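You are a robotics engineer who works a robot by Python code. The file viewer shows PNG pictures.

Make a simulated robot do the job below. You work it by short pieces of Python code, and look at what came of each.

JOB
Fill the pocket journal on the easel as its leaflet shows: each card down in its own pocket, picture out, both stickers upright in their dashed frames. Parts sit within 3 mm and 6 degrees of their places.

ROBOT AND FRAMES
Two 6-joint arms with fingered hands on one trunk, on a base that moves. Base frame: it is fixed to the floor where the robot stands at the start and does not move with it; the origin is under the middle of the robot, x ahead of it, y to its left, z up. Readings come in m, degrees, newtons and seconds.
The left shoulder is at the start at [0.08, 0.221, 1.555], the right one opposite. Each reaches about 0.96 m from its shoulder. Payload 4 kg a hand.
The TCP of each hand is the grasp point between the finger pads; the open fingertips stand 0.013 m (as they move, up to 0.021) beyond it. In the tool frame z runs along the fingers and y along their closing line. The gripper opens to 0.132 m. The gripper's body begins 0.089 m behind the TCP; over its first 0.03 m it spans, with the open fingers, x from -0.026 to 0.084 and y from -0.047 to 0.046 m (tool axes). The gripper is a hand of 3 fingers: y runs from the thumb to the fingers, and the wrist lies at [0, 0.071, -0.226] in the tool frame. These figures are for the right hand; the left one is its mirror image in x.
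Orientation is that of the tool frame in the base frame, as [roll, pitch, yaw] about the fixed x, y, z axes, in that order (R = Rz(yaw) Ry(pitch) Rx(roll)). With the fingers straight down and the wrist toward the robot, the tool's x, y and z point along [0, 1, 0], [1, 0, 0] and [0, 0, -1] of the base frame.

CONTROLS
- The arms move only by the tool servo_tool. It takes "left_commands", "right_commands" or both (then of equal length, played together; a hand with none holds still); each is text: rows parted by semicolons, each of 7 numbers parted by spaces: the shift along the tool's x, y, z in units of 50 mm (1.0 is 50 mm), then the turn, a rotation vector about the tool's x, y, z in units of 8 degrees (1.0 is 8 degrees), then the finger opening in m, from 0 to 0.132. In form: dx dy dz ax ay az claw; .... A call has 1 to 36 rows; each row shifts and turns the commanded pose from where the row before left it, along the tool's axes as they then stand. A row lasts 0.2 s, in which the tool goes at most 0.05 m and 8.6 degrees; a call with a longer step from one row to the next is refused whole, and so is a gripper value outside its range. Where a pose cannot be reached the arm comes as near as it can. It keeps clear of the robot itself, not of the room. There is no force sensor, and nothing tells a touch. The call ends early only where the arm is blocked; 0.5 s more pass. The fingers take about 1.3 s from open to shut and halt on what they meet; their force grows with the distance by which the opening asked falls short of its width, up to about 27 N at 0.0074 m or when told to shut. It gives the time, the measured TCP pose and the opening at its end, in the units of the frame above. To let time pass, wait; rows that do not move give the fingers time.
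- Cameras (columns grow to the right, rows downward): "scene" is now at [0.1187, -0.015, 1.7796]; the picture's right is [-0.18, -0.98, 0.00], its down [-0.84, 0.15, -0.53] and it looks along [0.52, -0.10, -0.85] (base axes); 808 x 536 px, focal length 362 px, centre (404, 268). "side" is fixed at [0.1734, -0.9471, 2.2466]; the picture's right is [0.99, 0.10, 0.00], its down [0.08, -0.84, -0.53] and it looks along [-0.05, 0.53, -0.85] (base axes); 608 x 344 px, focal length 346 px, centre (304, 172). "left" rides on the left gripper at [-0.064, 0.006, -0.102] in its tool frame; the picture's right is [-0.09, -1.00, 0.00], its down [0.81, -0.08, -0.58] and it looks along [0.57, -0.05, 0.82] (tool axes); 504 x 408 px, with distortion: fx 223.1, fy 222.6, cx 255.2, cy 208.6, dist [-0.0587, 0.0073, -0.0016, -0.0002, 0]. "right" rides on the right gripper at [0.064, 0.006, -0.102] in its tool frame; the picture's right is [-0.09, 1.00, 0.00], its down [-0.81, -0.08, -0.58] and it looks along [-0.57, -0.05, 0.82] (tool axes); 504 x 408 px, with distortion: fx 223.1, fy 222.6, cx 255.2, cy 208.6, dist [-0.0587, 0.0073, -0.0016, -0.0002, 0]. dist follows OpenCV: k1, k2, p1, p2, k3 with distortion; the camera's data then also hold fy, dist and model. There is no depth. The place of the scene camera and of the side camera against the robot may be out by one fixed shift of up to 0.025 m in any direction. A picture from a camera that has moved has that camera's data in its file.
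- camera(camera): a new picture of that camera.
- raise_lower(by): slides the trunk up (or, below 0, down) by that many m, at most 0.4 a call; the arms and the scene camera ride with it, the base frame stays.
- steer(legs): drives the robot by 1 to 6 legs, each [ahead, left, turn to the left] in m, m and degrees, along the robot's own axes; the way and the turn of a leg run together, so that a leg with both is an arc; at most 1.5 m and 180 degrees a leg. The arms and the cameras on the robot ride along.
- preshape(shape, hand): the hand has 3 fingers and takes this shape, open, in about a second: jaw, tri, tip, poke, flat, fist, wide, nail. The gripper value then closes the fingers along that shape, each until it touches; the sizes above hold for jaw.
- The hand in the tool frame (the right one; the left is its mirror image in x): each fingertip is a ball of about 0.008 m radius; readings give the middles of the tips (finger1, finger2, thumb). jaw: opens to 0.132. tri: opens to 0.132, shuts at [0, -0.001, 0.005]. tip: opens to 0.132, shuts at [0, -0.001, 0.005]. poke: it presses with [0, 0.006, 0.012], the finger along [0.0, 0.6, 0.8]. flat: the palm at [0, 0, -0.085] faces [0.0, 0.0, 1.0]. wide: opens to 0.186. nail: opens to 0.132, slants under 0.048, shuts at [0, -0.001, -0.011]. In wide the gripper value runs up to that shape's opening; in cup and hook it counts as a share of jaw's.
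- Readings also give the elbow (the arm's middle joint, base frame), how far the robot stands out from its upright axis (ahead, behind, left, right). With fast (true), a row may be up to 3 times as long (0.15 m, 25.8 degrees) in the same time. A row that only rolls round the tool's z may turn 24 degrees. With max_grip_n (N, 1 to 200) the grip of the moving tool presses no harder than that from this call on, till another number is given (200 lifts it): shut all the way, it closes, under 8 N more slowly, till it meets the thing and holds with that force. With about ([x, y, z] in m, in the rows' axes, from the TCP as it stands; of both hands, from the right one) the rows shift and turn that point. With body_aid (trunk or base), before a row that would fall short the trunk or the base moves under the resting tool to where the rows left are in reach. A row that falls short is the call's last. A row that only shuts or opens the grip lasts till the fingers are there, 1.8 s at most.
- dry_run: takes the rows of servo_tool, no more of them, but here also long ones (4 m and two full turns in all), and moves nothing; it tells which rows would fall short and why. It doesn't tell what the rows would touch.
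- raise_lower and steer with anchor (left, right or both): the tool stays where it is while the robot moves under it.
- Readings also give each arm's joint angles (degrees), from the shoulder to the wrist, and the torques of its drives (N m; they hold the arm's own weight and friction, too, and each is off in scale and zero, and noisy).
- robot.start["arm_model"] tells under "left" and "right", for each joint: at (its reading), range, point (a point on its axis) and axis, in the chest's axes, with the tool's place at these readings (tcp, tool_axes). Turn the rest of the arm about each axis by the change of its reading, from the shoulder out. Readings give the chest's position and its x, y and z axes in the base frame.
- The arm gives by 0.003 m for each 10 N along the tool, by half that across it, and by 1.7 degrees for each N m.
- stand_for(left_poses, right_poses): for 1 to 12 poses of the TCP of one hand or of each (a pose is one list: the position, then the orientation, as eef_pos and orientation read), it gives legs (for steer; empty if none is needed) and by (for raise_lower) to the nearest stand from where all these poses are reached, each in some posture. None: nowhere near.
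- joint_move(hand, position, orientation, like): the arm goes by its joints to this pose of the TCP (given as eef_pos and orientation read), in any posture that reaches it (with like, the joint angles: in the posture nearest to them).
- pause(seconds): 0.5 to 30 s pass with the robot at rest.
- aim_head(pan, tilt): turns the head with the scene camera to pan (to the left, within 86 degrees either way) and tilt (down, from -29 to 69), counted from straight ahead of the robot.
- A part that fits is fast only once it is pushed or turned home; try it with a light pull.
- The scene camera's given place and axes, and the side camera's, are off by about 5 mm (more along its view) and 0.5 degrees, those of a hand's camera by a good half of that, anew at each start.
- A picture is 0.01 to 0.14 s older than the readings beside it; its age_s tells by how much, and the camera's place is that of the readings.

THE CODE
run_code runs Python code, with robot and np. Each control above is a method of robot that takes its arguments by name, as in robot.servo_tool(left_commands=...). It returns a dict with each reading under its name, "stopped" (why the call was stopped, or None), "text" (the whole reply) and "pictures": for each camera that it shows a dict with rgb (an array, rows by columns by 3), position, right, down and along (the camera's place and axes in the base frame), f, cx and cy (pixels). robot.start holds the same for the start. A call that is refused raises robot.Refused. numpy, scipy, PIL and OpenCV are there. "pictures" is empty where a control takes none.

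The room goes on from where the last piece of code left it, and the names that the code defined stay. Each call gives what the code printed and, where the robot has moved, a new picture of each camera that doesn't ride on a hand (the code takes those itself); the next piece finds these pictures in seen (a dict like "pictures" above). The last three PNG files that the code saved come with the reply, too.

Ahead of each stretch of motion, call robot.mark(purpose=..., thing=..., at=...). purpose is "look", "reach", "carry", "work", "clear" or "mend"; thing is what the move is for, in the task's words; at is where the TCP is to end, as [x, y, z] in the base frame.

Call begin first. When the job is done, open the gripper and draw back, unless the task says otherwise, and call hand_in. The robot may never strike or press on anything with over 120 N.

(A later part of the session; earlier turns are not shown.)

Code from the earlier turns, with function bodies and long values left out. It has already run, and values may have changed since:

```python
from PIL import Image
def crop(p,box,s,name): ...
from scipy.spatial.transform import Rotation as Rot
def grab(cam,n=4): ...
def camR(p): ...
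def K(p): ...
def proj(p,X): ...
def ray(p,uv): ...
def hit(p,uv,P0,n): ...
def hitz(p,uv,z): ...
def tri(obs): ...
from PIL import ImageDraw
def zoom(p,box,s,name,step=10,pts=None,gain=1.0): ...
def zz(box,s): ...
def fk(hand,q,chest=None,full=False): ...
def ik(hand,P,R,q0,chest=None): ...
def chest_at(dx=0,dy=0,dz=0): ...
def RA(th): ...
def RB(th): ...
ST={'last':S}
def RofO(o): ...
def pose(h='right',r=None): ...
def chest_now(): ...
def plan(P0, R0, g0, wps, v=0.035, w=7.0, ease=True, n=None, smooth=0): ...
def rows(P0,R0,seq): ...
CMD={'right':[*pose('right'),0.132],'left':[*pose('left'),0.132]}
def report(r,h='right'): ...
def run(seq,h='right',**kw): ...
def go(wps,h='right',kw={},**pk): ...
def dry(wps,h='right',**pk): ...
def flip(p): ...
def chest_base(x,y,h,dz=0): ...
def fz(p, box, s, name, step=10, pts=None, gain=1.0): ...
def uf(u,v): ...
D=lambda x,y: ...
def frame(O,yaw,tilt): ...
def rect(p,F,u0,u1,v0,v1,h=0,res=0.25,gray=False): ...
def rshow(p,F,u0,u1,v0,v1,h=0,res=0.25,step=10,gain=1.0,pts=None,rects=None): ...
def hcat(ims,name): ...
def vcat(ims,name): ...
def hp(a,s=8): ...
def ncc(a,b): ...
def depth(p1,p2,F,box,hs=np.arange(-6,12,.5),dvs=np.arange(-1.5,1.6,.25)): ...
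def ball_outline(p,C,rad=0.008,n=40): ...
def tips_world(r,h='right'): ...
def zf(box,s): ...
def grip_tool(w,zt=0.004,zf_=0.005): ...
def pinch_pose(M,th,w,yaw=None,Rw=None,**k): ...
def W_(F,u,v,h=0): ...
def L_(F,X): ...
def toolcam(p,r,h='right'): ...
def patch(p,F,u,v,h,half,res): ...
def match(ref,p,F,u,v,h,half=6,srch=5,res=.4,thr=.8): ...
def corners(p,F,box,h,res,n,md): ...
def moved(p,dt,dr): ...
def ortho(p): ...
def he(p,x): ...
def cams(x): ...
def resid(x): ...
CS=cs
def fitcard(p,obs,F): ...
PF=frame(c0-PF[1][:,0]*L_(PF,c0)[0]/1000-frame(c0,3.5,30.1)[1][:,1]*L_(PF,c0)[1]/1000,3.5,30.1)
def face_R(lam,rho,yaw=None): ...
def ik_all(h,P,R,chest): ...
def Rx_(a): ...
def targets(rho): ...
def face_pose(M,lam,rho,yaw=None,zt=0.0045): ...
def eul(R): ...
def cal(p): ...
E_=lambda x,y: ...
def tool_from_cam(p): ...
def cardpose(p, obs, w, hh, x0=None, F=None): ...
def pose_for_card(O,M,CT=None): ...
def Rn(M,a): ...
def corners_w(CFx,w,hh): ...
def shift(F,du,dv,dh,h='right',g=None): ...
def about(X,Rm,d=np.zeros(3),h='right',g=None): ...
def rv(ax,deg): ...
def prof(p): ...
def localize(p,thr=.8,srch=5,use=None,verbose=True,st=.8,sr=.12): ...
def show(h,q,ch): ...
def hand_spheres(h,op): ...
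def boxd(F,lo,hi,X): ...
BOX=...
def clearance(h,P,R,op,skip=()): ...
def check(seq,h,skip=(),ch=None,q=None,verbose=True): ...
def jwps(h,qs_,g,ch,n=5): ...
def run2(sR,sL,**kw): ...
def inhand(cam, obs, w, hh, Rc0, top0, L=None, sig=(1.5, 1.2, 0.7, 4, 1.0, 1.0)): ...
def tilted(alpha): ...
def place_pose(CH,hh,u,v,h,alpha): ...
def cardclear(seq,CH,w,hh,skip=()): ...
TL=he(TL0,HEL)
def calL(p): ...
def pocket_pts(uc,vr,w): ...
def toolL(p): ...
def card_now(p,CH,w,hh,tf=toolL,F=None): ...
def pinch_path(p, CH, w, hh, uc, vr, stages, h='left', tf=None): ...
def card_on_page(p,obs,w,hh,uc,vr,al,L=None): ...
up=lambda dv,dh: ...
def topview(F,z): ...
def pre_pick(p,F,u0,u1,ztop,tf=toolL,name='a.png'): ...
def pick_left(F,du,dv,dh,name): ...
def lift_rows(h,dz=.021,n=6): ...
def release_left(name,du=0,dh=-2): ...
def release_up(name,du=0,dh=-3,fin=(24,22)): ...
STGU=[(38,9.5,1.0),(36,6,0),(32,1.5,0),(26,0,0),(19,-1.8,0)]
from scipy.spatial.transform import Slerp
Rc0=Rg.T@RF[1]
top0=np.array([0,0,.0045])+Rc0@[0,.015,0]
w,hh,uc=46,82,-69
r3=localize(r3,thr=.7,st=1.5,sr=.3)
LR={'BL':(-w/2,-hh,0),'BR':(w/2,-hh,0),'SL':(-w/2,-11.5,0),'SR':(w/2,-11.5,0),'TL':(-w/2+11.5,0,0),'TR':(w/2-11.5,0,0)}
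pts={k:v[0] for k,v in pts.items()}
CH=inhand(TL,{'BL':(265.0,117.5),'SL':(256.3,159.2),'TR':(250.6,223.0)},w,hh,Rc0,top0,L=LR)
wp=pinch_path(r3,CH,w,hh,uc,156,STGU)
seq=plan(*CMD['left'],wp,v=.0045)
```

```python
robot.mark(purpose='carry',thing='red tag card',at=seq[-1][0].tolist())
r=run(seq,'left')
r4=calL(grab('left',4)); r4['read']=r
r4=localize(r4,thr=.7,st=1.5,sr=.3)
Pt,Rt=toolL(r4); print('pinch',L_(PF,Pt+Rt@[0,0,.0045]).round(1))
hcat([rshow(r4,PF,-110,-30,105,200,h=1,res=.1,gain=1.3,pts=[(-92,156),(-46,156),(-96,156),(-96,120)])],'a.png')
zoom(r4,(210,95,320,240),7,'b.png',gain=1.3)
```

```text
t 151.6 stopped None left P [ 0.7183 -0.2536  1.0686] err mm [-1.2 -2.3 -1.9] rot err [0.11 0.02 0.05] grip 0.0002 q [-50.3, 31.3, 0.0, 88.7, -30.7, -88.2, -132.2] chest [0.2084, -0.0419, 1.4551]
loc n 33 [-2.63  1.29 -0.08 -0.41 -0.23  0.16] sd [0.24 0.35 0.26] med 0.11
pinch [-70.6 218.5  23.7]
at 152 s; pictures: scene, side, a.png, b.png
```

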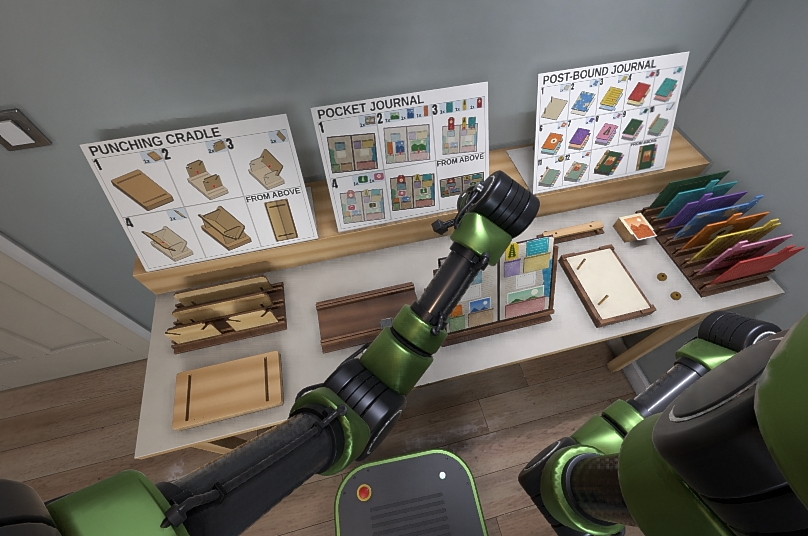

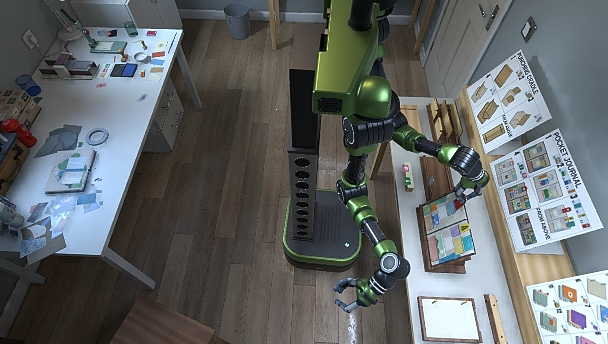

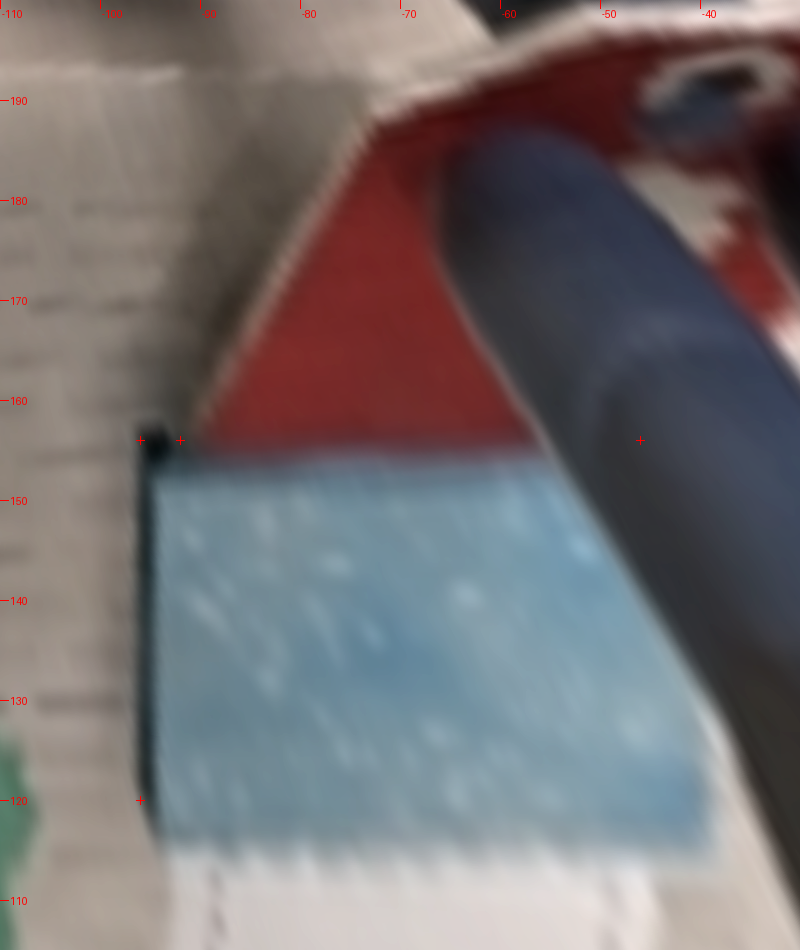

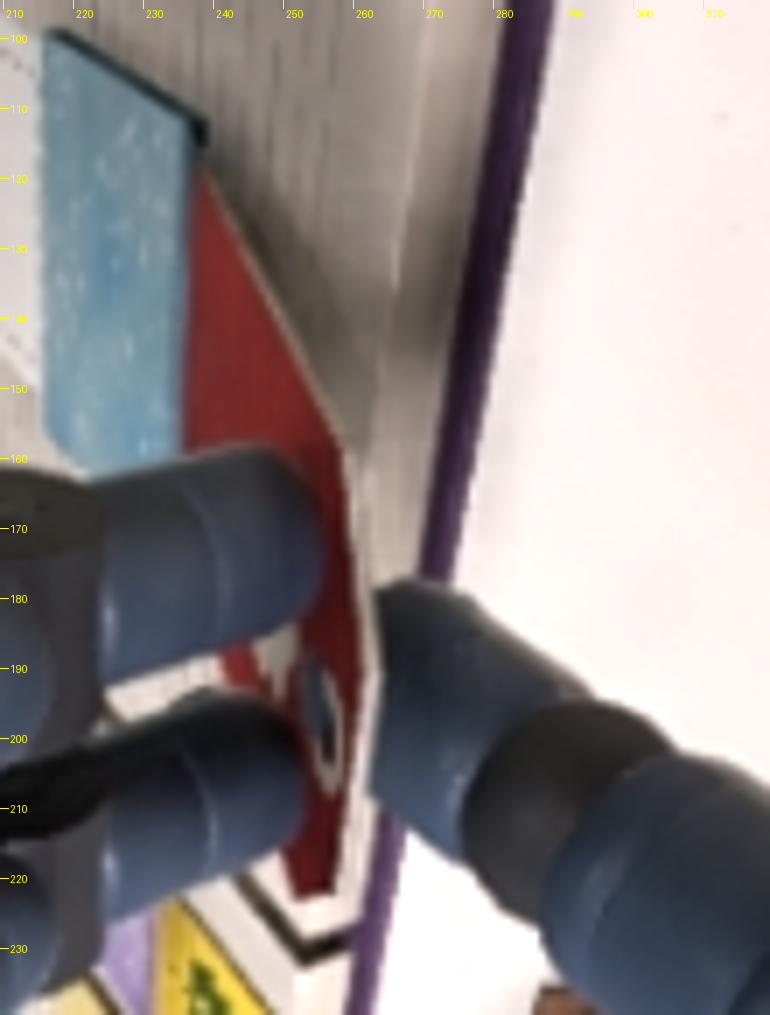

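```python
r5=release_up('red tag card',du=0)
hcat([rshow(r5,PF,-120,60,70,230,h=1.4,res=.16)],'a.png')
Image.fromarray(r5['rgb'].astype(np.uint8)).resize((1008,816),Image.LANCZOS).save('b.png')
```

```text
left 10 rows; clearance (24.4, 'jtop', 0, 'row', 1) ik err 0.0 q min [ -50.   32.   87.  -30.  -91. -134.] max [ -49.   33.   90.  -30.  -87. -132.]
t 154.7 stopped None left P [ 0.7152 -0.2528  1.1001] err mm [ 0.  -1.2 -0.8] rot err [0.01 0.01 0.05] grip 0.0121 q [-50.7, 32.9, 0.0, 91.5, -30.9, -92.1, -134.2] chest [0.2084, -0.0419, 1.4551]
loc n 40 [ 0.39  0.85  1.06 -0.34  0.04  0.04] sd [0.25 0.35 0.21] med 0.12
at 155 s; pictures: scene, side, a.png, b.png
```

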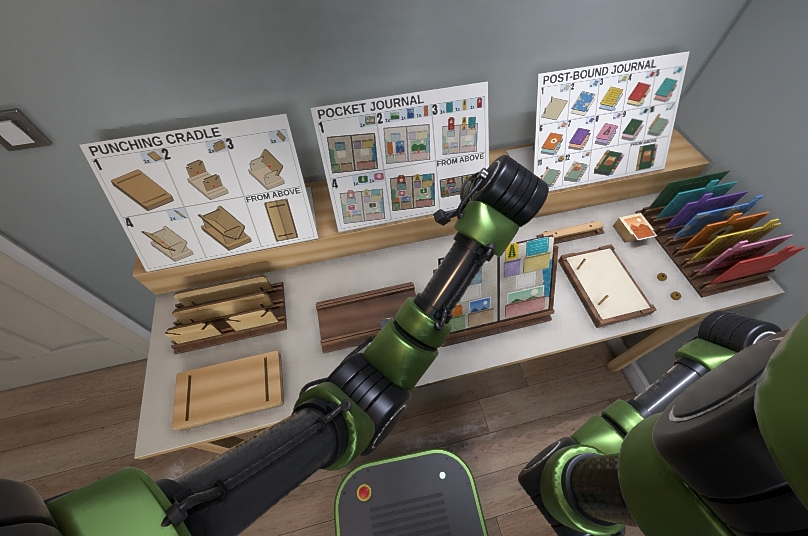

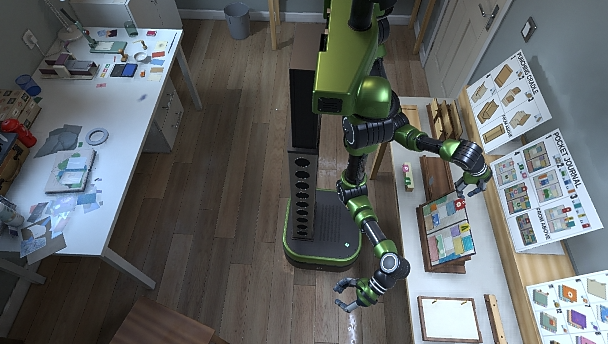

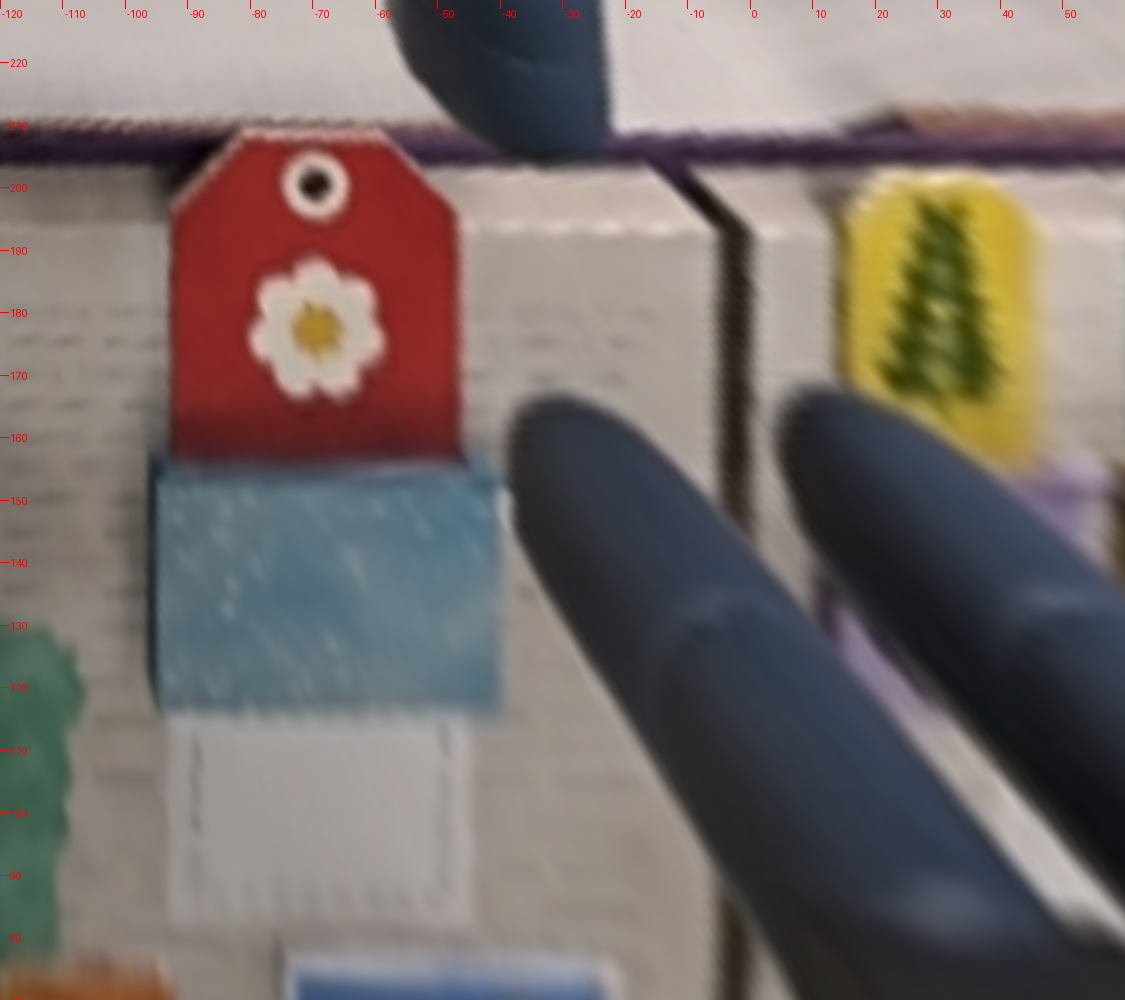

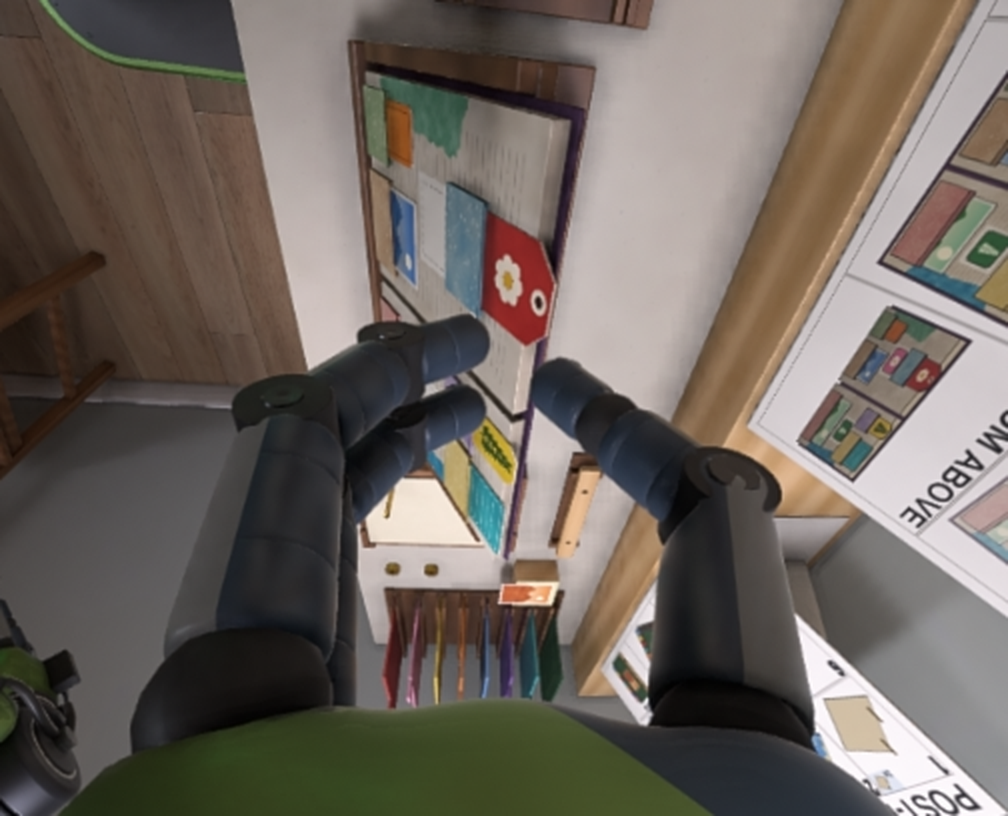

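```python
BOX['redIn']=(PF,(-93,156,0),(-46,209,1.5))
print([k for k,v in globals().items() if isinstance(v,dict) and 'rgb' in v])
print(CS.keys())
TOP=(np.array([0.0,0,0.868]),np.array([[0,-1,0],[1,0,0],[0,0,1.]]).T)
ims=[]
for k in ['r1','l1','l2','m1']:
    p=globals()[k]; print(k,np.array(p['position']).round(3))
    ims.append(rshow(p,TOP,-50,140,520,610,res=.3))
vcat([hcat(ims[:2],'x.png') or Image.open('x.png').copy(),hcat(ims[2:],'x.png') or Image.open('x.png').copy()],'a.png')
ims=[rshow(CS[k],PF,-110,110,70,130,h=0,res=.18) for k in CS if k in 'BCD']
vcat(ims,'b.png')
import os; os.remove('x.png')
```

```text
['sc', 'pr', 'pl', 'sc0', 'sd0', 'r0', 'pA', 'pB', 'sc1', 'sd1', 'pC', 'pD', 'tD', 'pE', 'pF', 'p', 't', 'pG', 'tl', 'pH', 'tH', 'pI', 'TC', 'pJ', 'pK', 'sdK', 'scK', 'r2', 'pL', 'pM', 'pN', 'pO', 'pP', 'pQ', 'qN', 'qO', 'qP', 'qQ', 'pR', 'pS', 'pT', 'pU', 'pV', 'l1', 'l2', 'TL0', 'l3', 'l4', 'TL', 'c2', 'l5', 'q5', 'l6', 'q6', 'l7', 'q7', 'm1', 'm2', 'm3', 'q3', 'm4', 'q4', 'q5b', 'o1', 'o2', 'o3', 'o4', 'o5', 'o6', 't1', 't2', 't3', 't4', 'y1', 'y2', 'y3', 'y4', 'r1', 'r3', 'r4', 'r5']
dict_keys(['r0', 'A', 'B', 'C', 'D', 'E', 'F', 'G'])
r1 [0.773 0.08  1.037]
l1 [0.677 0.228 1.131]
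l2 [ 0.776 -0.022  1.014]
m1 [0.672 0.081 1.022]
at 155 s; pictures: a.png, b.png
```

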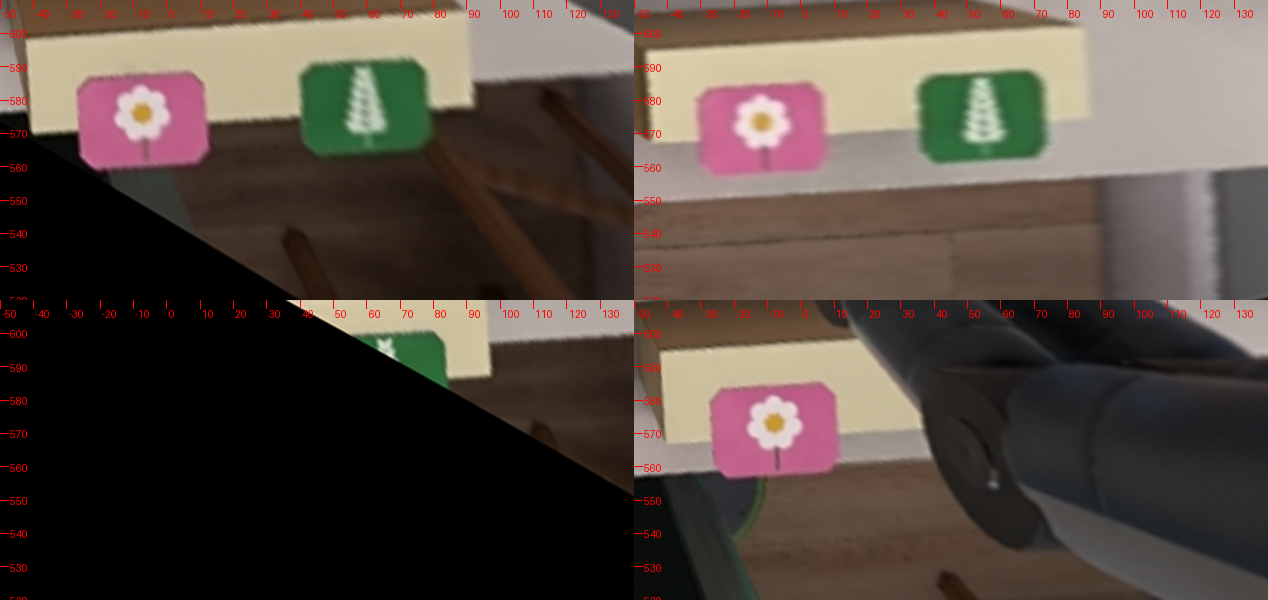

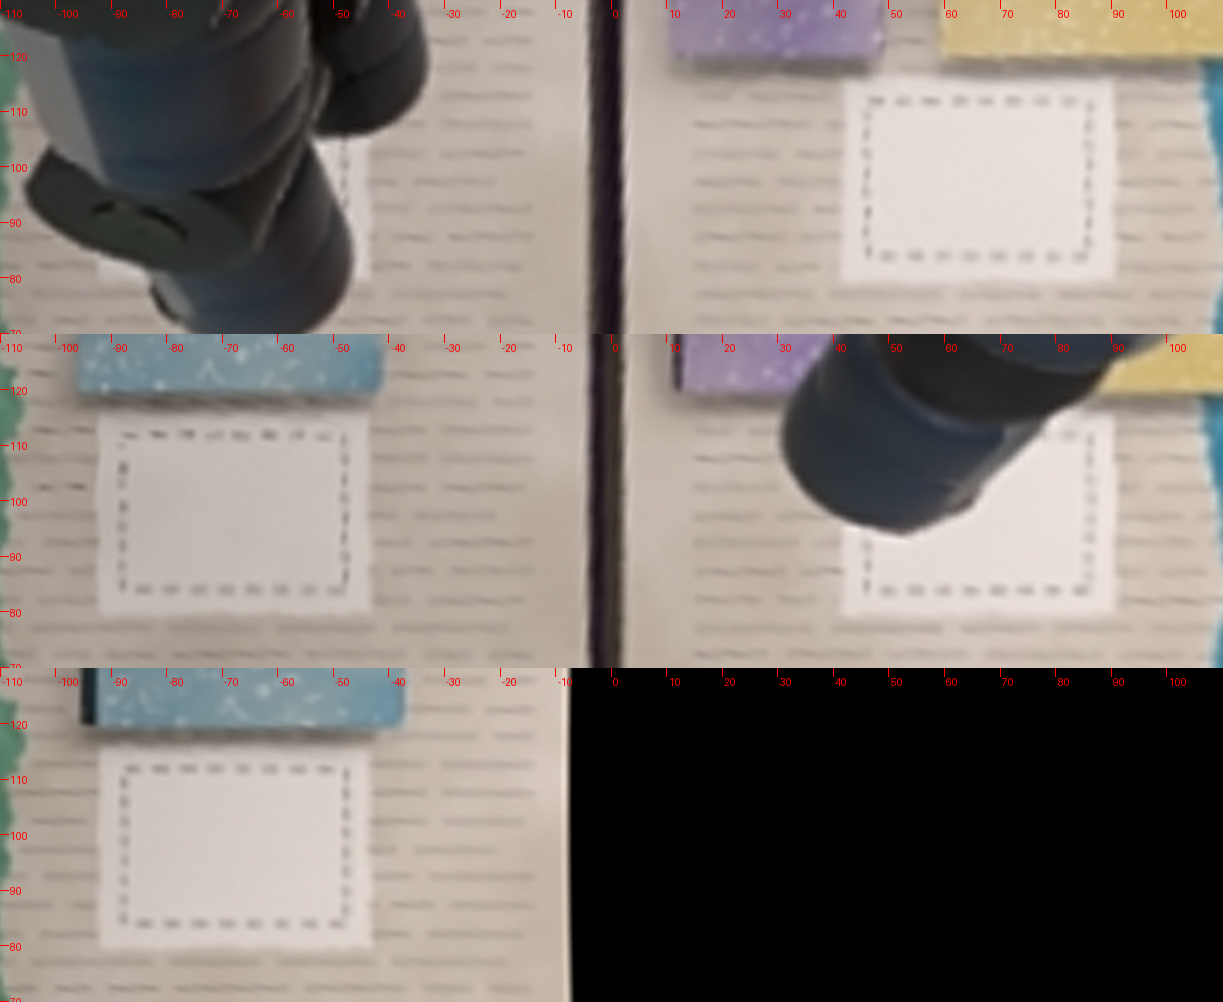

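```python
names=['r1','r2','l1','m1','m2','o1','o2','t1','t2','y1','y2']
TOP=(np.array([0.0,0,0.862]),np.array([[0,-1,0],[1,0,0],[0,0,1.]]).T)
ims=[]
for k in names:
    p=globals()[k]; print(k,np.array(p['position']).round(3),[x for x in p.keys() if x not in ('rgb','position','right','down','along','f','cx','cy')])
    im=rshow(p,TOP,-40,110,535,605,res=.36); ImageDraw.Draw(im).text((40,20),k,fill=(0,255,255)); ims.append(im)
W,H=ims[0].size; M=Image.new('RGB',(W*3,H*4))
for i,im in enumerate(ims): M.paste(im,((i%3)*W,(i//3)*H))
M.save('a.png')
```

```text
r1 [0.773 0.08  1.037] ['fy', 'dist', 'model', 'age_s', 'nd', 'read']
r2 [0.772 0.08  1.004] ['fy', 'dist', 'model', 'age_s', 'nd', 'read']
l1 [0.677 0.228 1.131] ['fy', 'dist', 'model', 'age_s', 'nd', 'read']
m1 [0.672 0.081 1.022] ['fy', 'dist', 'model', 'age_s', 'nd', 'read']
m2 [0.671 0.083 0.993] ['fy', 'dist', 'model', 'age_s', 'nd', 'read']
o1 [ 0.679 -0.054  1.022] ['fy', 'dist', 'model', 'age_s', 'nd', 'read']
o2 [ 0.679 -0.053  0.992] ['fy', 'dist', 'model', 'age_s', 'nd', 'read']
t1 [0.766 0.161 1.026] ['fy', 'dist', 'model', 'age_s', 'nd', 'read']
t2 [0.77  0.157 0.999] ['fy', 'dist', 'model', 'age_s', 'nd', 'read']
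y1 [0.665 0.156 1.029] ['fy', 'dist', 'model', 'age_s', 'nd', 'read']
y2 [0.666 0.156 0.998] ['fy', 'dist', 'model', 'age_s', 'nd', 'read']
at 155 s; pictures: a.png
```

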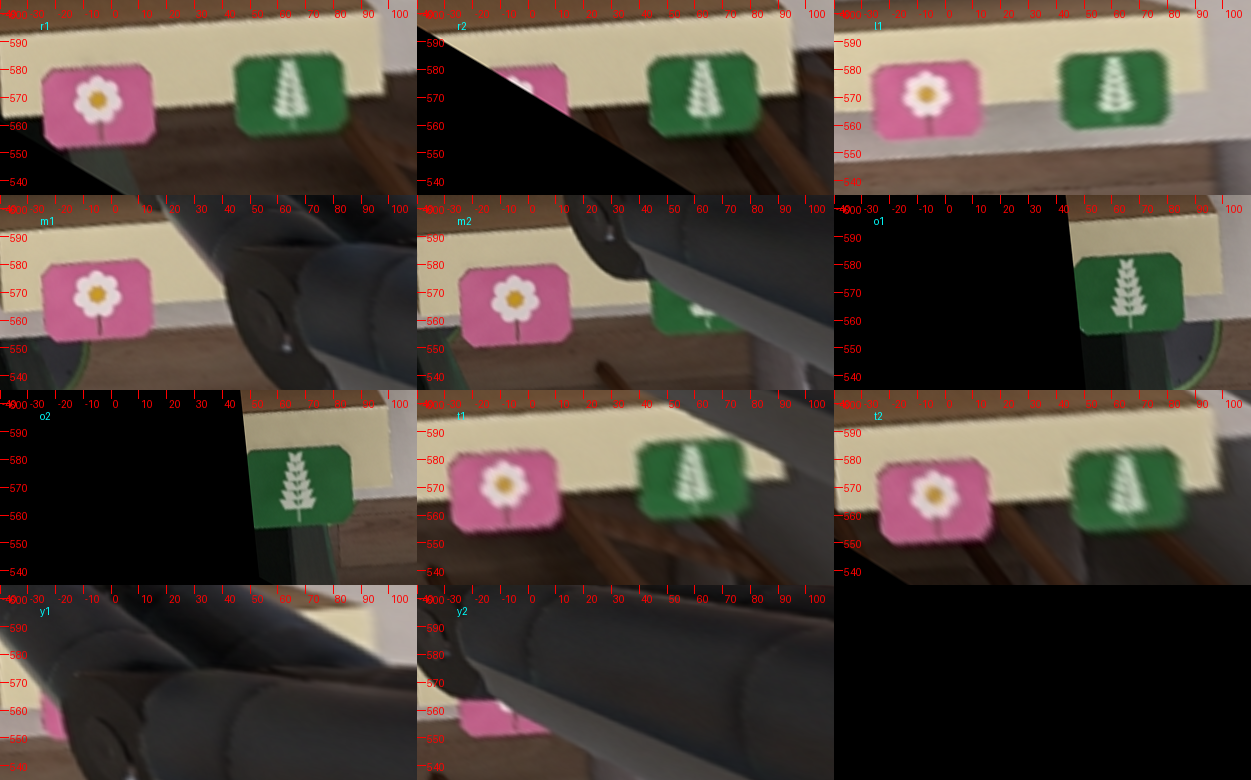

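```python
zoom(r5,(185,140,345,250),8,'a.png',gain=2.0)
print(robot.start['text'][:3000])
print({k:v for k,v in ST['last'].items() if k not in('pictures','text')})
```

```text
clock: 0.0
left_eef_pos: [0.5676, 0.3985, 0.9424]
left_orientation: [-179.9, 0.0, 90.0]
left_grip_width: 0.1318
left_shape: jaw
left_fingertips: [[-0.0122, 0.0746, 0.0047], [0.012, 0.0726, 0.0047], [-0.0004, -0.0751, 0.004]]
left_joint angles: [17.8, 37.2, 0.0, 40.7, -12.6, -115.8, -19.4]
left_joint torques: [-2.9, 17.96, -0.57, 6.68, 0.06, -0.38, 0.1]
left_elbow: [0.3202, 0.2988, 1.2772]
right_eef_pos: [0.5688, -0.3979, 0.9431]
right_orientation: [-179.9, 0.0, 89.9]
right_grip_width: 0.1319
right_shape: jaw
right_fingertips: [[0.0118, 0.074, 0.0052], [-0.0121, 0.0741, 0.0048], [-0.0002, -0.0749, 0.0035]]
right_joint angles: [17.8, 37.3, 0.0, 40.6, -12.5, -115.8, -19.3]
right_joint torques: [-2.12, 16.34, -0.05, 3.35, -0.3, -0.61, 0.01]
right_elbow: [0.3251, -0.2988, 1.2815]
trunk travel left (down, up): [-0.808, 0.032]
robot x, y, heading: [-0.0029, -0.0013, -0.2]
stands out: [0.703, 0.29, 0.448, 0.448]
chest position: [0.006, 0.0005, 1.5544]
chest axes: [[1.0, 0.0, -0.0034], [0.0, 1.0, 0.0], [0.0034, 0.0, 1.0]]
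head pan, tilt: [-10.3, 58.0]
{'stopped': None, 'clock': 154.7, 'left_eef_pos': [0.7152, -0.2528, 1.1001], 'left_orientation': [-177.1, -5.0, -86.6], 'left_grip_width': 0.0121, 'left_shape': 'jaw', 'left_fingertips': [[-0.0122, 0.0141, 0.0048], [0.0121, 0.0134, 0.0045], [0.0006, -0.0145, 0.0042]], 'left_joint angles': [-50.7, 32.9, 0.0, 91.5, -30.9, -92.1, -134.2], 'left_joint torques': [-3.11, 17.94, -0.66, 7.46, -0.16, 0.46, 0.08], 'left_elbow': [0.4364, -0.0002, 1.162], 'right_eef_pos': [0.2653, -0.6438, 0.9959], 'right_orientation': [-177.0, -44.9, 176.5], 'right_grip_width': 0.0226, 'right_shape': 'tip', 'right_fingertips': [[0.0121, 0.0181, 0.005], [-0.0111, 0.0177, 0.0045], [-0.0004, -0.0201, 0.0039]], 'right_joint angles': [66.2, -5.4, 0.0, 114.6, 128.3, 79.9, 4.6], 'right_joint torques': [-2.22, 6.63, -0.27, 4.41, -0.95, -0.44, -0.17], 'right_elbow': [0.2878, -0.2636, 1.081], "left joints allow a turn about the tool's z of": [40.0, -40.0], 'trunk travel left (down, up)': [-0.707, 0.133], 'robot x, y, heading': [0.2046, -0.0402, 0.3], 'stands out': [0.565, 0.29, 0.319, 0.668], 'chest position': [0.2084, -0.0419, 1.4551], 'chest axes': [[1.0, 0.0019, -0.0016], [-0.0019, 1.0, 0.0017], [0.0016, -0.0017, 1.0]], 'head pan, tilt': [-10.3, 58.0]}
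at 155 s; pictures: a.png
```

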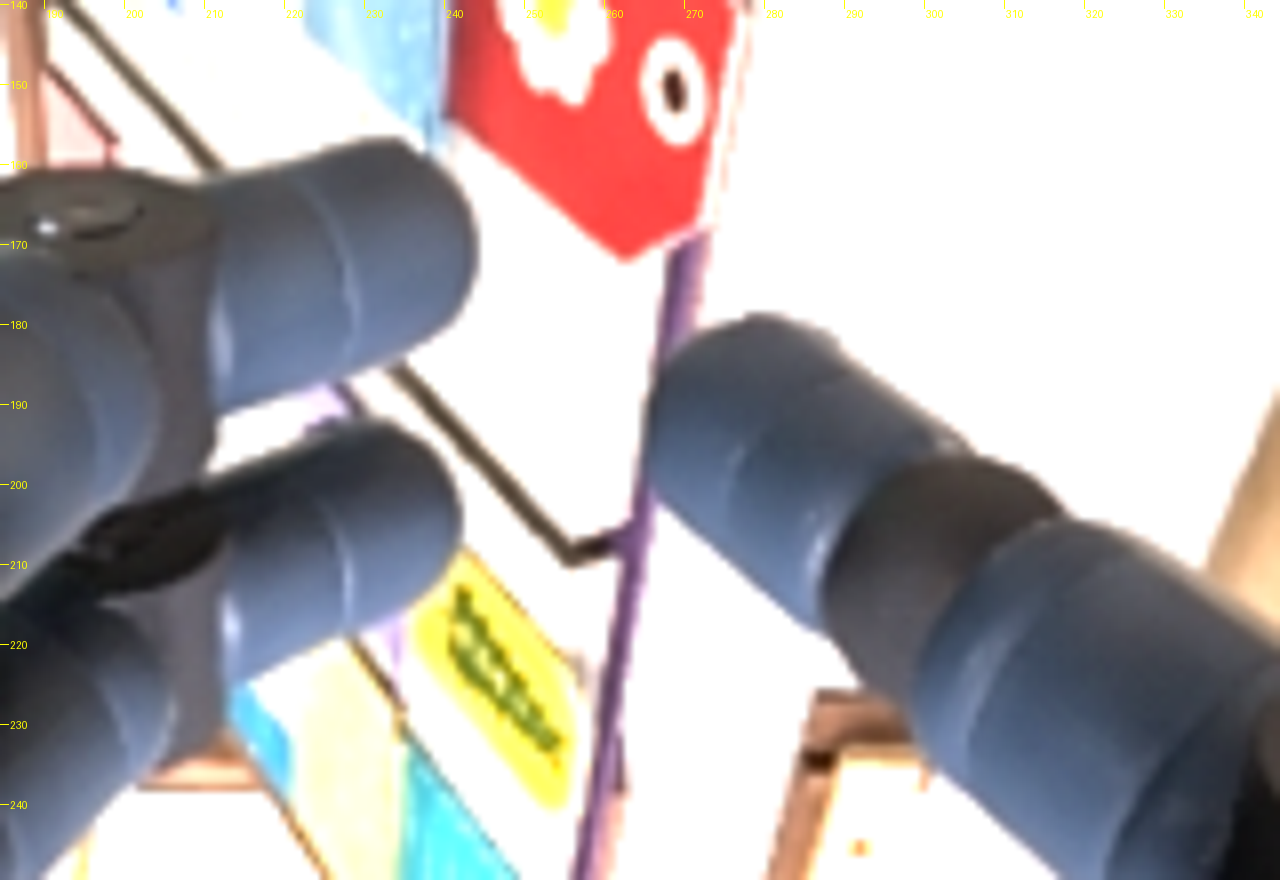

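```python
for h in('left','right'): print([ (j['range']) for j in robot.start['arm_model'][h]['joints']] if 'joints' in robot.start['arm_model'][h] else robot.start['arm_model'][h])
ch=chest_now()
SF=frame([0.5705,-0.0655,0.862],3.4,90); print(SF)
def Rnail(M): U,V,N=M.T; return np.array([np.cross(-V,-N),-V,-N]).T
q=np.array(ST['last']['left_joint angles'])
for nm,P,R in [('green',np.array([0.5705,-0.0655,0.862]),Rnail(SF[1])),('pink',np.array([0.5665,0.0045,0.862]),Rnail(SF[1])),('R',W_(PF,66,98,0),Rnail(PF[1])),('L',W_(PF,-68,98,0),Rnail(PF[1]))]:
    print(nm,eul(R),ik('left',P,R,q,ch)); print(ik_all('left',P,R,ch))
```

```text
{'at': [17.77, 37.18, 0.0, 40.66, -12.57, -115.77, -19.36], 'range': [[-107.0, 107.0], [-66.0, 124.0], [0.0, 0.0], [2.0, 147.0], [-164.0, 164.0], [-115.0, 115.0], [-172.0, 172.0]], 'point': [[0.0744, 0.2208, 0.104], [0.0747, 0.2208, 0.0004], [0.1398, 0.2416, -0.089], [0.3203, 0.2992, -0.2746], [0.4147, 0.3294, -0.3344], [0.6314, 0.3988, -0.3827], [0.5867, 0.3988, -0.4366]], 'axis': [[-0.0034, 0.0, 1.0], [0.3051, -0.9523, 0.001], [0.0, 0.0, 0.0], [0.3051, -0.9523, 0.001], [-0.9317, -0.2983, 0.2074], [0.2549, -0.9435, -0.2119], [0.6383, -0.0005, 0.7698]], 'slides': [False, False, False, False, False, False, False], 'tcp': [0.562, 0.3989, -0.6087], 'tool_axes': [[0.0004, 1.0, 0.0003], [1.0, -0.0004, 0.0059], [0.0059, 0.0003, -1.0]]}
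{'at': [17.76, 37.27, 0.0, 40.55, -12.54, -115.78, -19.33], 'range': [[-107.0, 107.0], [-66.0, 124.0], [0.0, 0.0], [2.0, 147.0], [-164.0, 164.0], [-115.0, 115.0], [-172.0, 172.0]], 'point': [[0.0744, -0.2208, 0.104], [0.0747, -0.2208, 0.0004], [0.1399, -0.2416, -0.0889], [0.3207, -0.2993, -0.2742], [0.4151, -0.3295, -0.3341], [0.6318, -0.3988, -0.3824], [0.5871, -0.3988, -0.4363]], 'axis': [[0.0034, 0.0, -1.0], [-0.305, -0.9523, -0.001], [0.0, 0.0, 0.0], [-0.305, -0.9523, -0.001], [0.9316, -0.2982, -0.2078], [-0.2548, -0.9436, 0.2114], [-0.6385, 0.0, -0.7696]], 'slides': [False, False, False, False, False, False, False], 'tcp': [0.5623, -0.3988, -0.6084], 'tool_axes': [[0.0001, 1.0, 0.0], [1.0, -0.0001, 0.0056], [0.0056, 0.0, -1.0]]}
(array([ 0.5705, -0.0655,  0.862 ]), array([[ 0.0593,  0.9982, -0.    ],
       [-0.9982,  0.0593, -0.    ],
       [ 0.    ,  0.    ,  1.    ]]))
green [180.0, 0.0, -86.60000000000001] (array([ -49.1462,   -7.8699,    0.    ,  105.636 ,  -31.9743,  -73.4575, -124.9553]), np.float64(3.3716150941504926e-13))
[array([ -49.1462,   -7.8699,    0.    ,  105.636 ,  -31.9743,  -73.4575, -124.9553]), array([-49.1415,  -7.8725,   0.    , 105.6145, 148.0175,  73.4501,  55.0547])]
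pink [180.0, 0.0, -86.60000000000001] (array([ -40.2773,  -15.8628,    0.    ,  112.6836,  -28.3629,  -68.2127, -132.5028]), np.float64(3.3058061295249323e-13))
[array([ -40.2773,  -15.8628,    0.    ,  112.6836,  -28.3629,  -68.2127, -132.5028]), array([-40.2732, -15.8651,   0.    , 112.661 , 151.628 ,  68.2042,  47.5077])]
R [-120.09999999999997, 0.0, -86.49999999999999] (array([ -72.7266,   47.5171,    0.    ,   12.1156, -105.1656,  -77.1225,  -55.4531]), np.float64(24.807611229938413))
[]
L [-120.09999999999997, 0.0, -86.49999999999999] (array([ -70.0779,   18.5752,    0.    ,   58.8638, -103.5022,  -76.3186,  -74.2963]), np.float64(3.876752581211424e-12))
[array([ -70.0779,   18.5752,    0.    ,   58.8638, -103.5022,  -76.3186,  -74.2963]), array([-70.0612,  18.5688,   0.    ,  58.8713,  76.4873,  76.3179, 105.7071])]
at 155 s; pictures: none, as the robot has not moved
```

```python
for dz in (-0.06,-0.1,-0.14):
    c2_=(ch[0]+[0,0,dz],ch[1]); print(dz)
    for nm,P,R in [('green',np.array([0.5705,-0.0655,0.862]),Rnail(SF[1])),('pink',np.array([0.5665,0.0045,0.862]),Rnail(SF[1])),('pink+',np.array([0.5665,0.0045,0.95]),Rnail(SF[1])),('R',W_(PF,66,98,-8),Rnail(PF[1])),('R+',W_(PF,66,98,50),Rnail(PF[1])),('L',W_(PF,-68,98,-8),Rnail(PF[1]))]:
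        qq,e=ik('left',P,R,q,c2_); print('  ',nm,qq.round(),round(e,1), fk('left',qq,c2_,True)[2][3].round(2))
print('right holder')
for nm,P,R in [('green',np.array([0.5705,-0.0655,0.862]),Rnail(SF[1])),('pink',np.array([0.5665,0.0045,0.862]),Rnail(SF[1])),('R',W_(PF,66,98,-8),Rnail(PF[1])),('L',W_(PF,-68,98,-8),Rnail(PF[1]))]:
    print(nm,[s.round() for s in ik_all('right',P,R,ch)])
```

```text
-0.06
   green [ -49.   -7.    0.  115.  -31.  -82. -130.] 0.0 [0.28 0.18 1.02]
   pink [ -40.  -15.    0.  122.  -27.  -77. -137.] 0.0 [0.24 0.22 1.02]
   pink+ [ -40.  -10.    0.  133.  -26.  -92. -145.] 0.0 [0.26 0.2  1.02]
   R [ -73.   51.    0.   12. -105.  -81.  -60.] 5.8 [ 0.38 -0.12  1.19]
   R+ [ -78.   42.    0.   35. -102.  -84.  -75.] 0.0 [ 0.34 -0.09  1.14]
   L [ -69.   16.    0.   72. -101.  -73.  -85.] 0.0 [0.33 0.05 1.05]
-0.1
   green [ -49.   -5.    0.  120.  -31.  -88. -134.] 0.0 [0.29 0.18 0.98]
   pink [ -40.  -13.    0.  128.  -26.  -84. -141.] 0.0 [0.25 0.21 0.98]
   pink+ [ -40.   -6.    0.  138.  -26.  -99. -148.] 0.0 [0.28 0.18 0.98]
   R [ -73.   44.    0.   33. -103.  -79.  -74.] 0.0 [ 0.37 -0.1   1.11]
   R+ [ -78.   39.    0.   48. -100.  -82.  -85.] 0.0 [ 0.34 -0.08  1.09]
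   L [-69.  16.   0.  79. -99. -72. -92.] 0.0 [0.33 0.05 1.01]
-0.14
   green [ -49.   -3.    0.  125.  -31.  -94. -138.] 0.0 [0.3  0.16 0.94]
   pink [ -40.  -11.    0.  132.  -26.  -90. -144.] 0.0 [0.26 0.2  0.94]
   pink+ [ -40.   -2.    0.  141.  -27. -106. -152.] 0.0 [0.3  0.16 0.94]
   R [ -73.   41.    0.   46. -101.  -77.  -84.] 0.0 [ 0.36 -0.08  1.06]
   R+ [-78.  38.   0.  56. -99. -81. -92.] 0.0 [ 0.34 -0.07  1.04]
   L [-69.  16.   0.  85. -97. -71. -99.] 0.0 [0.33 0.05 0.97]
right holder
green [array([ -42.,  -14.,    0.,  111.,  -26.,  -66., -138.]), array([-42., -14.,   0., 111., 154.,  66.,  42.])]
pink [array([ -51.,   -7.,    0.,  105.,  -30.,  -71., -129.]), array([-51.,  -7.,   0., 105., 150.,  71.,  51.])]
R [array([  39.,  -21.,    0.,  102.,  -66.,   46., -114.]), array([ 39., -21.,   0., 102., 114., -46.,  66.])]
L [array([   3.,  -30.,    0.,  107.,  -17.,   24., -163.]), array([  3., -30.,   0., 107., 163., -24.,  16.])]
at 155 s; pictures: none, as the robot has not moved
```

```python
def pose6(P,R): return list(np.round(P,4))+[float(x) for x in np.round(eul(R),2)]
LP=[pose6(np.array([0.5705,-0.0655,0.86]),Rnail(SF[1])),pose6(np.array([0.5665,0.0045,0.86]),Rnail(SF[1])),pose6(np.array([0.5705,-0.0655,0.95]),Rnail(SF[1])),pose6(W_(PF,66,98,-8),Rnail(PF[1])),pose6(W_(PF,66,98,50),Rnail(PF[1])),pose6(W_(PF,-68,98,-8),Rnail(PF[1]))]
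LP=[[float(x) for x in p] for p in LP]
print(robot.stand_for(left_poses=LP)['text'])
robot.mark(purpose='reach',thing='green tree sticker',at=[0.5705,-0.0655,0.89])
r=robot.preshape(shape='nail',hand='left'); ST['last']=r
print(r['text'][:900])
```

```text
legs: [[0.0, -0.15, 0.0]]
by: -0.1
clock: 155.6
left_eef_pos: [0.7152, -0.2528, 1.1002]
left_orientation: [-177.1, -5.0, -86.6]
left_grip_width: 0.1312
left_shape: nail
left_fingertips: [[-0.0128, 0.073, 0.0057], [0.012, 0.0721, 0.0069], [0.0001, -0.0737, 0.0052]]
left_joint angles: [-50.7, 33.0, 0.0, 91.5, -30.9, -92.1, -134.3]
left_joint torques: [-2.84, 17.43, -0.65, 7.2, -0.14, 0.57, 0.12]
left_elbow: [0.4374, 0.0016, 1.1595]
right_eef_pos: [0.2653, -0.6438, 0.9959]
right_orientation: [-177.0, -44.9, 176.5]
right_grip_width: 0.0226
right_shape: tip
right_fingertips: [[0.0121, 0.0181, 0.005], [-0.0111, 0.0177, 0.0045], [-0.0004, -0.0201, 0.0039]]
right_joint angles: [66.2, -5.4, 0.0, 114.6, 128.3, 79.9, 4.6]
right_joint torques: [-1.84, 6.59, -0.19, 4.42, -0.94, -0.5, -0.15]
right_elbow: [0.2878, -0.2636, 1.081]
trunk travel left (down, up): [-0.707, 0.133]
robot x, y, heading: [0.2046, -0.0402, 0.3]
stands out: [0.593
at 156 s; pictures: scene, side
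```

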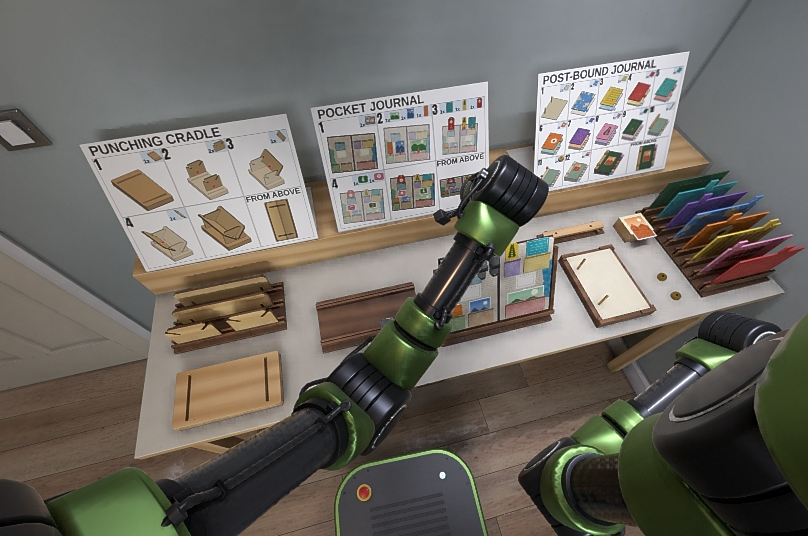

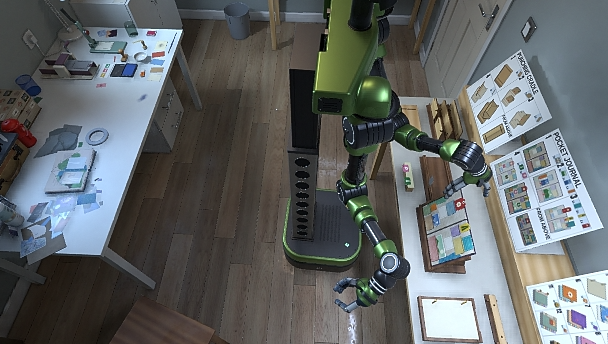

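```python
CMD['left'][2]=0.131
P0,R0,g0=CMD['left']
def dry(wps,h='left',**k):
    seq=plan(*CMD[h],wps,**k); t=rows(CMD[h][0],CMD[h][1],seq)
    return robot.dry_run(**{h+'_commands':t})['text']
dy=np.array([0,0.15,0])
print(dry([(W_(PF,66,98,50)+dy,Rnail(PF[1]),.04),(W_(PF,66,98,-8)+dy,Rnail(PF[1]),.04)],v=.04))
print(dry([(W_(PF,66,98,50),Rnail(PF[1]),.04),(W_(PF,66,98,-8),Rnail(PF[1]),.04)],v=.04))
print(dry([(np.array([0.5705,-0.0655,0.95])+dy,Rnail(SF[1]),.04),(np.array([0.5705,-0.0655,0.85])+dy,Rnail(SF[1]),.04),(np.array([0.5665,0.0045,0.85])+dy,Rnail(SF[1]),.04),(np.array([0.5665,0.0045,0.97])+dy,Rnail(SF[1]),.04)],v=.04))
c2_=(ch[0]+[0,-.15,0],ch[1])
for nm,P,R in [('green',np.array([0.5705,-0.0655,0.862]),Rnail(SF[1])),('pink',np.array([0.5665,0.0045,0.862]),Rnail(SF[1])),('pink+',np.array([0.5665,0.0045,0.95]),Rnail(SF[1])),('R',W_(PF,66,98,-8),Rnail(PF[1])),('R+',W_(PF,66,98,50),Rnail(PF[1])),('L',W_(PF,-68,98,-8),Rnail(PF[1]))]:
    qq,e=ik('left',P,R,q,c2_); print('  ',nm,qq.round(),round(e,1), fk('left',qq,c2_,True)[2][3].round(2))
```

```text
every row is in reach
left fingertips at the last pose, as now bent (base frame): [[0.662, -0.232, 0.878], [0.663, -0.256, 0.878], [0.734, -0.24, 1.006]]
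left hand would fall short: row 10, 12, 13 (row 10: the arm would meet the other arm; short by 0.022 m and 6.0 degrees; the last pose is in reach with the trunk moved by -0.2 m; with body_aid the robot looks for a place from which the rows are in reach)
left fingertips at the last pose, as now bent (base frame): [[0.662, -0.382, 0.878], [0.663, -0.406, 0.878], [0.734, -0.39, 1.006]]
every row is in reach
left fingertips at the last pose, as now bent (base frame): [[0.493, 0.161, 0.963], [0.494, 0.137, 0.963], [0.64, 0.158, 0.965]]
   green [ -25.  -22.    0.  117.  -20.  -60. -147.] 0.0 [0.19 0.07 1.09]
   pink [  -8.  -26.    0.  120.   -9.  -55. -166.] 0.0 [0.16 0.05 1.1 ]
   pink+ [  -8.  -24.    0.  134.   -8.  -70. -169.] 0.0 [0.16 0.05 1.1 ]
   R [ -68.   17.    0.   61. -104.  -74.  -74.] 0.0 [ 0.34 -0.1   1.11]
   R+ [ -74.   13.    0.   71. -101.  -78.  -82.] 0.0 [ 0.32 -0.09  1.1 ]
   L [ -60.   -4.    0.   86. -104.  -66.  -77.] 0.0 [0.29 0.02 1.08]
at 156 s; pictures: scene, side
```

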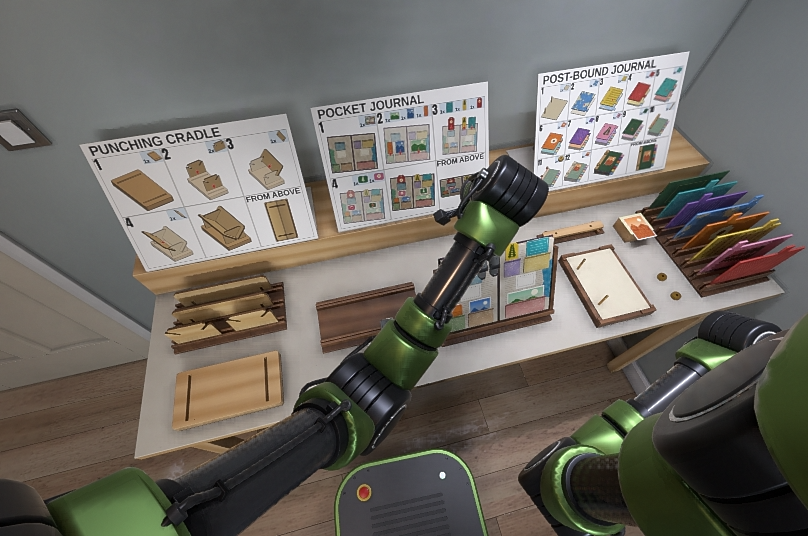

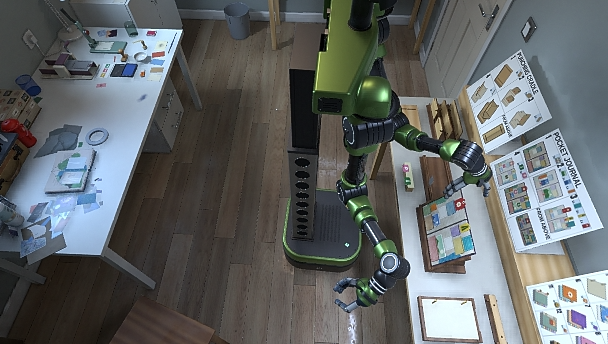

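```python
for d in (0.12,0.10):
    dy=np.array([0,d,0]); print(d,dry([(W_(PF,66,98,50)+dy,Rnail(PF[1]),.04),(W_(PF,66,98,-8)+dy,Rnail(PF[1]),.04)],v=.04)[:200])
BOX['block']=(SF,(-108,-2,-42),(36,27,0))
Rs=Rnail(SF[1]); Pp=W_(SF,0,1.0,24)
sl=Slerp([0,1],Rot.from_matrix([R0,Rs]))
wps=[(P0+[-0.07,0.09,0.0],sl(.5).as_matrix(),.08),(Pp+[0,0,0.06],Rs,.038),(Pp,Rs,.038)]
seq=plan(P0,R0,0.131,wps,v=.032,smooth=2)
Q=check(seq,'left')
robot.mark(purpose='reach',thing='green tree sticker',at=Pp.tolist())
r=run(seq,'left'); print(r['left_fingertips'])
g1=calL(grab('left',4)); g1['read']=r
Image.fromarray(g1['rgb'].astype(np.uint8)).resize((1008,816),Image.LANCZOS).save('b.png')
zoom(g1,(170,100,350,260),7,'a.png',gain=1.5)
```

```text
0.12 every row is in reach
left fingertips at the last pose, as now bent (base frame): [[0.662, -0.262, 0.878], [0.663, -0.286, 0.878], [0.734, -0.27, 1.006]]
0.1 every row is in reach
left fingertips at the last pose, as now bent (base frame): [[0.662, -0.282, 0.878], [0.663, -0.306, 0.878], [0.734, -0.29, 1.006]]
left 15 rows; clearance (11.1, 'block', 0, 'row', 14) ik err 0.0 q min [ -50.   -8.   93.  -31. -100. -140.] max [ -49.   32.  118.  -30.  -77. -127.]
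t 159.1 stopped None left P [ 0.5703 -0.0664  0.8876] err mm [-1.2 -1.   1.6] rot err [-0.01  0.1   0.3 ] grip 0.0375 q [-49.7, -7.7, 0.0, 109.9, -31.7, -77.6, -126.7] chest [0.2085, -0.0423, 1.4555]
[[-0.0121, 0.0271, -0.0108], [0.0112, 0.0269, -0.0093], [-0.0001, -0.0281, -0.011]]
at 159 s; pictures: scene, side, b.png, a.png
```

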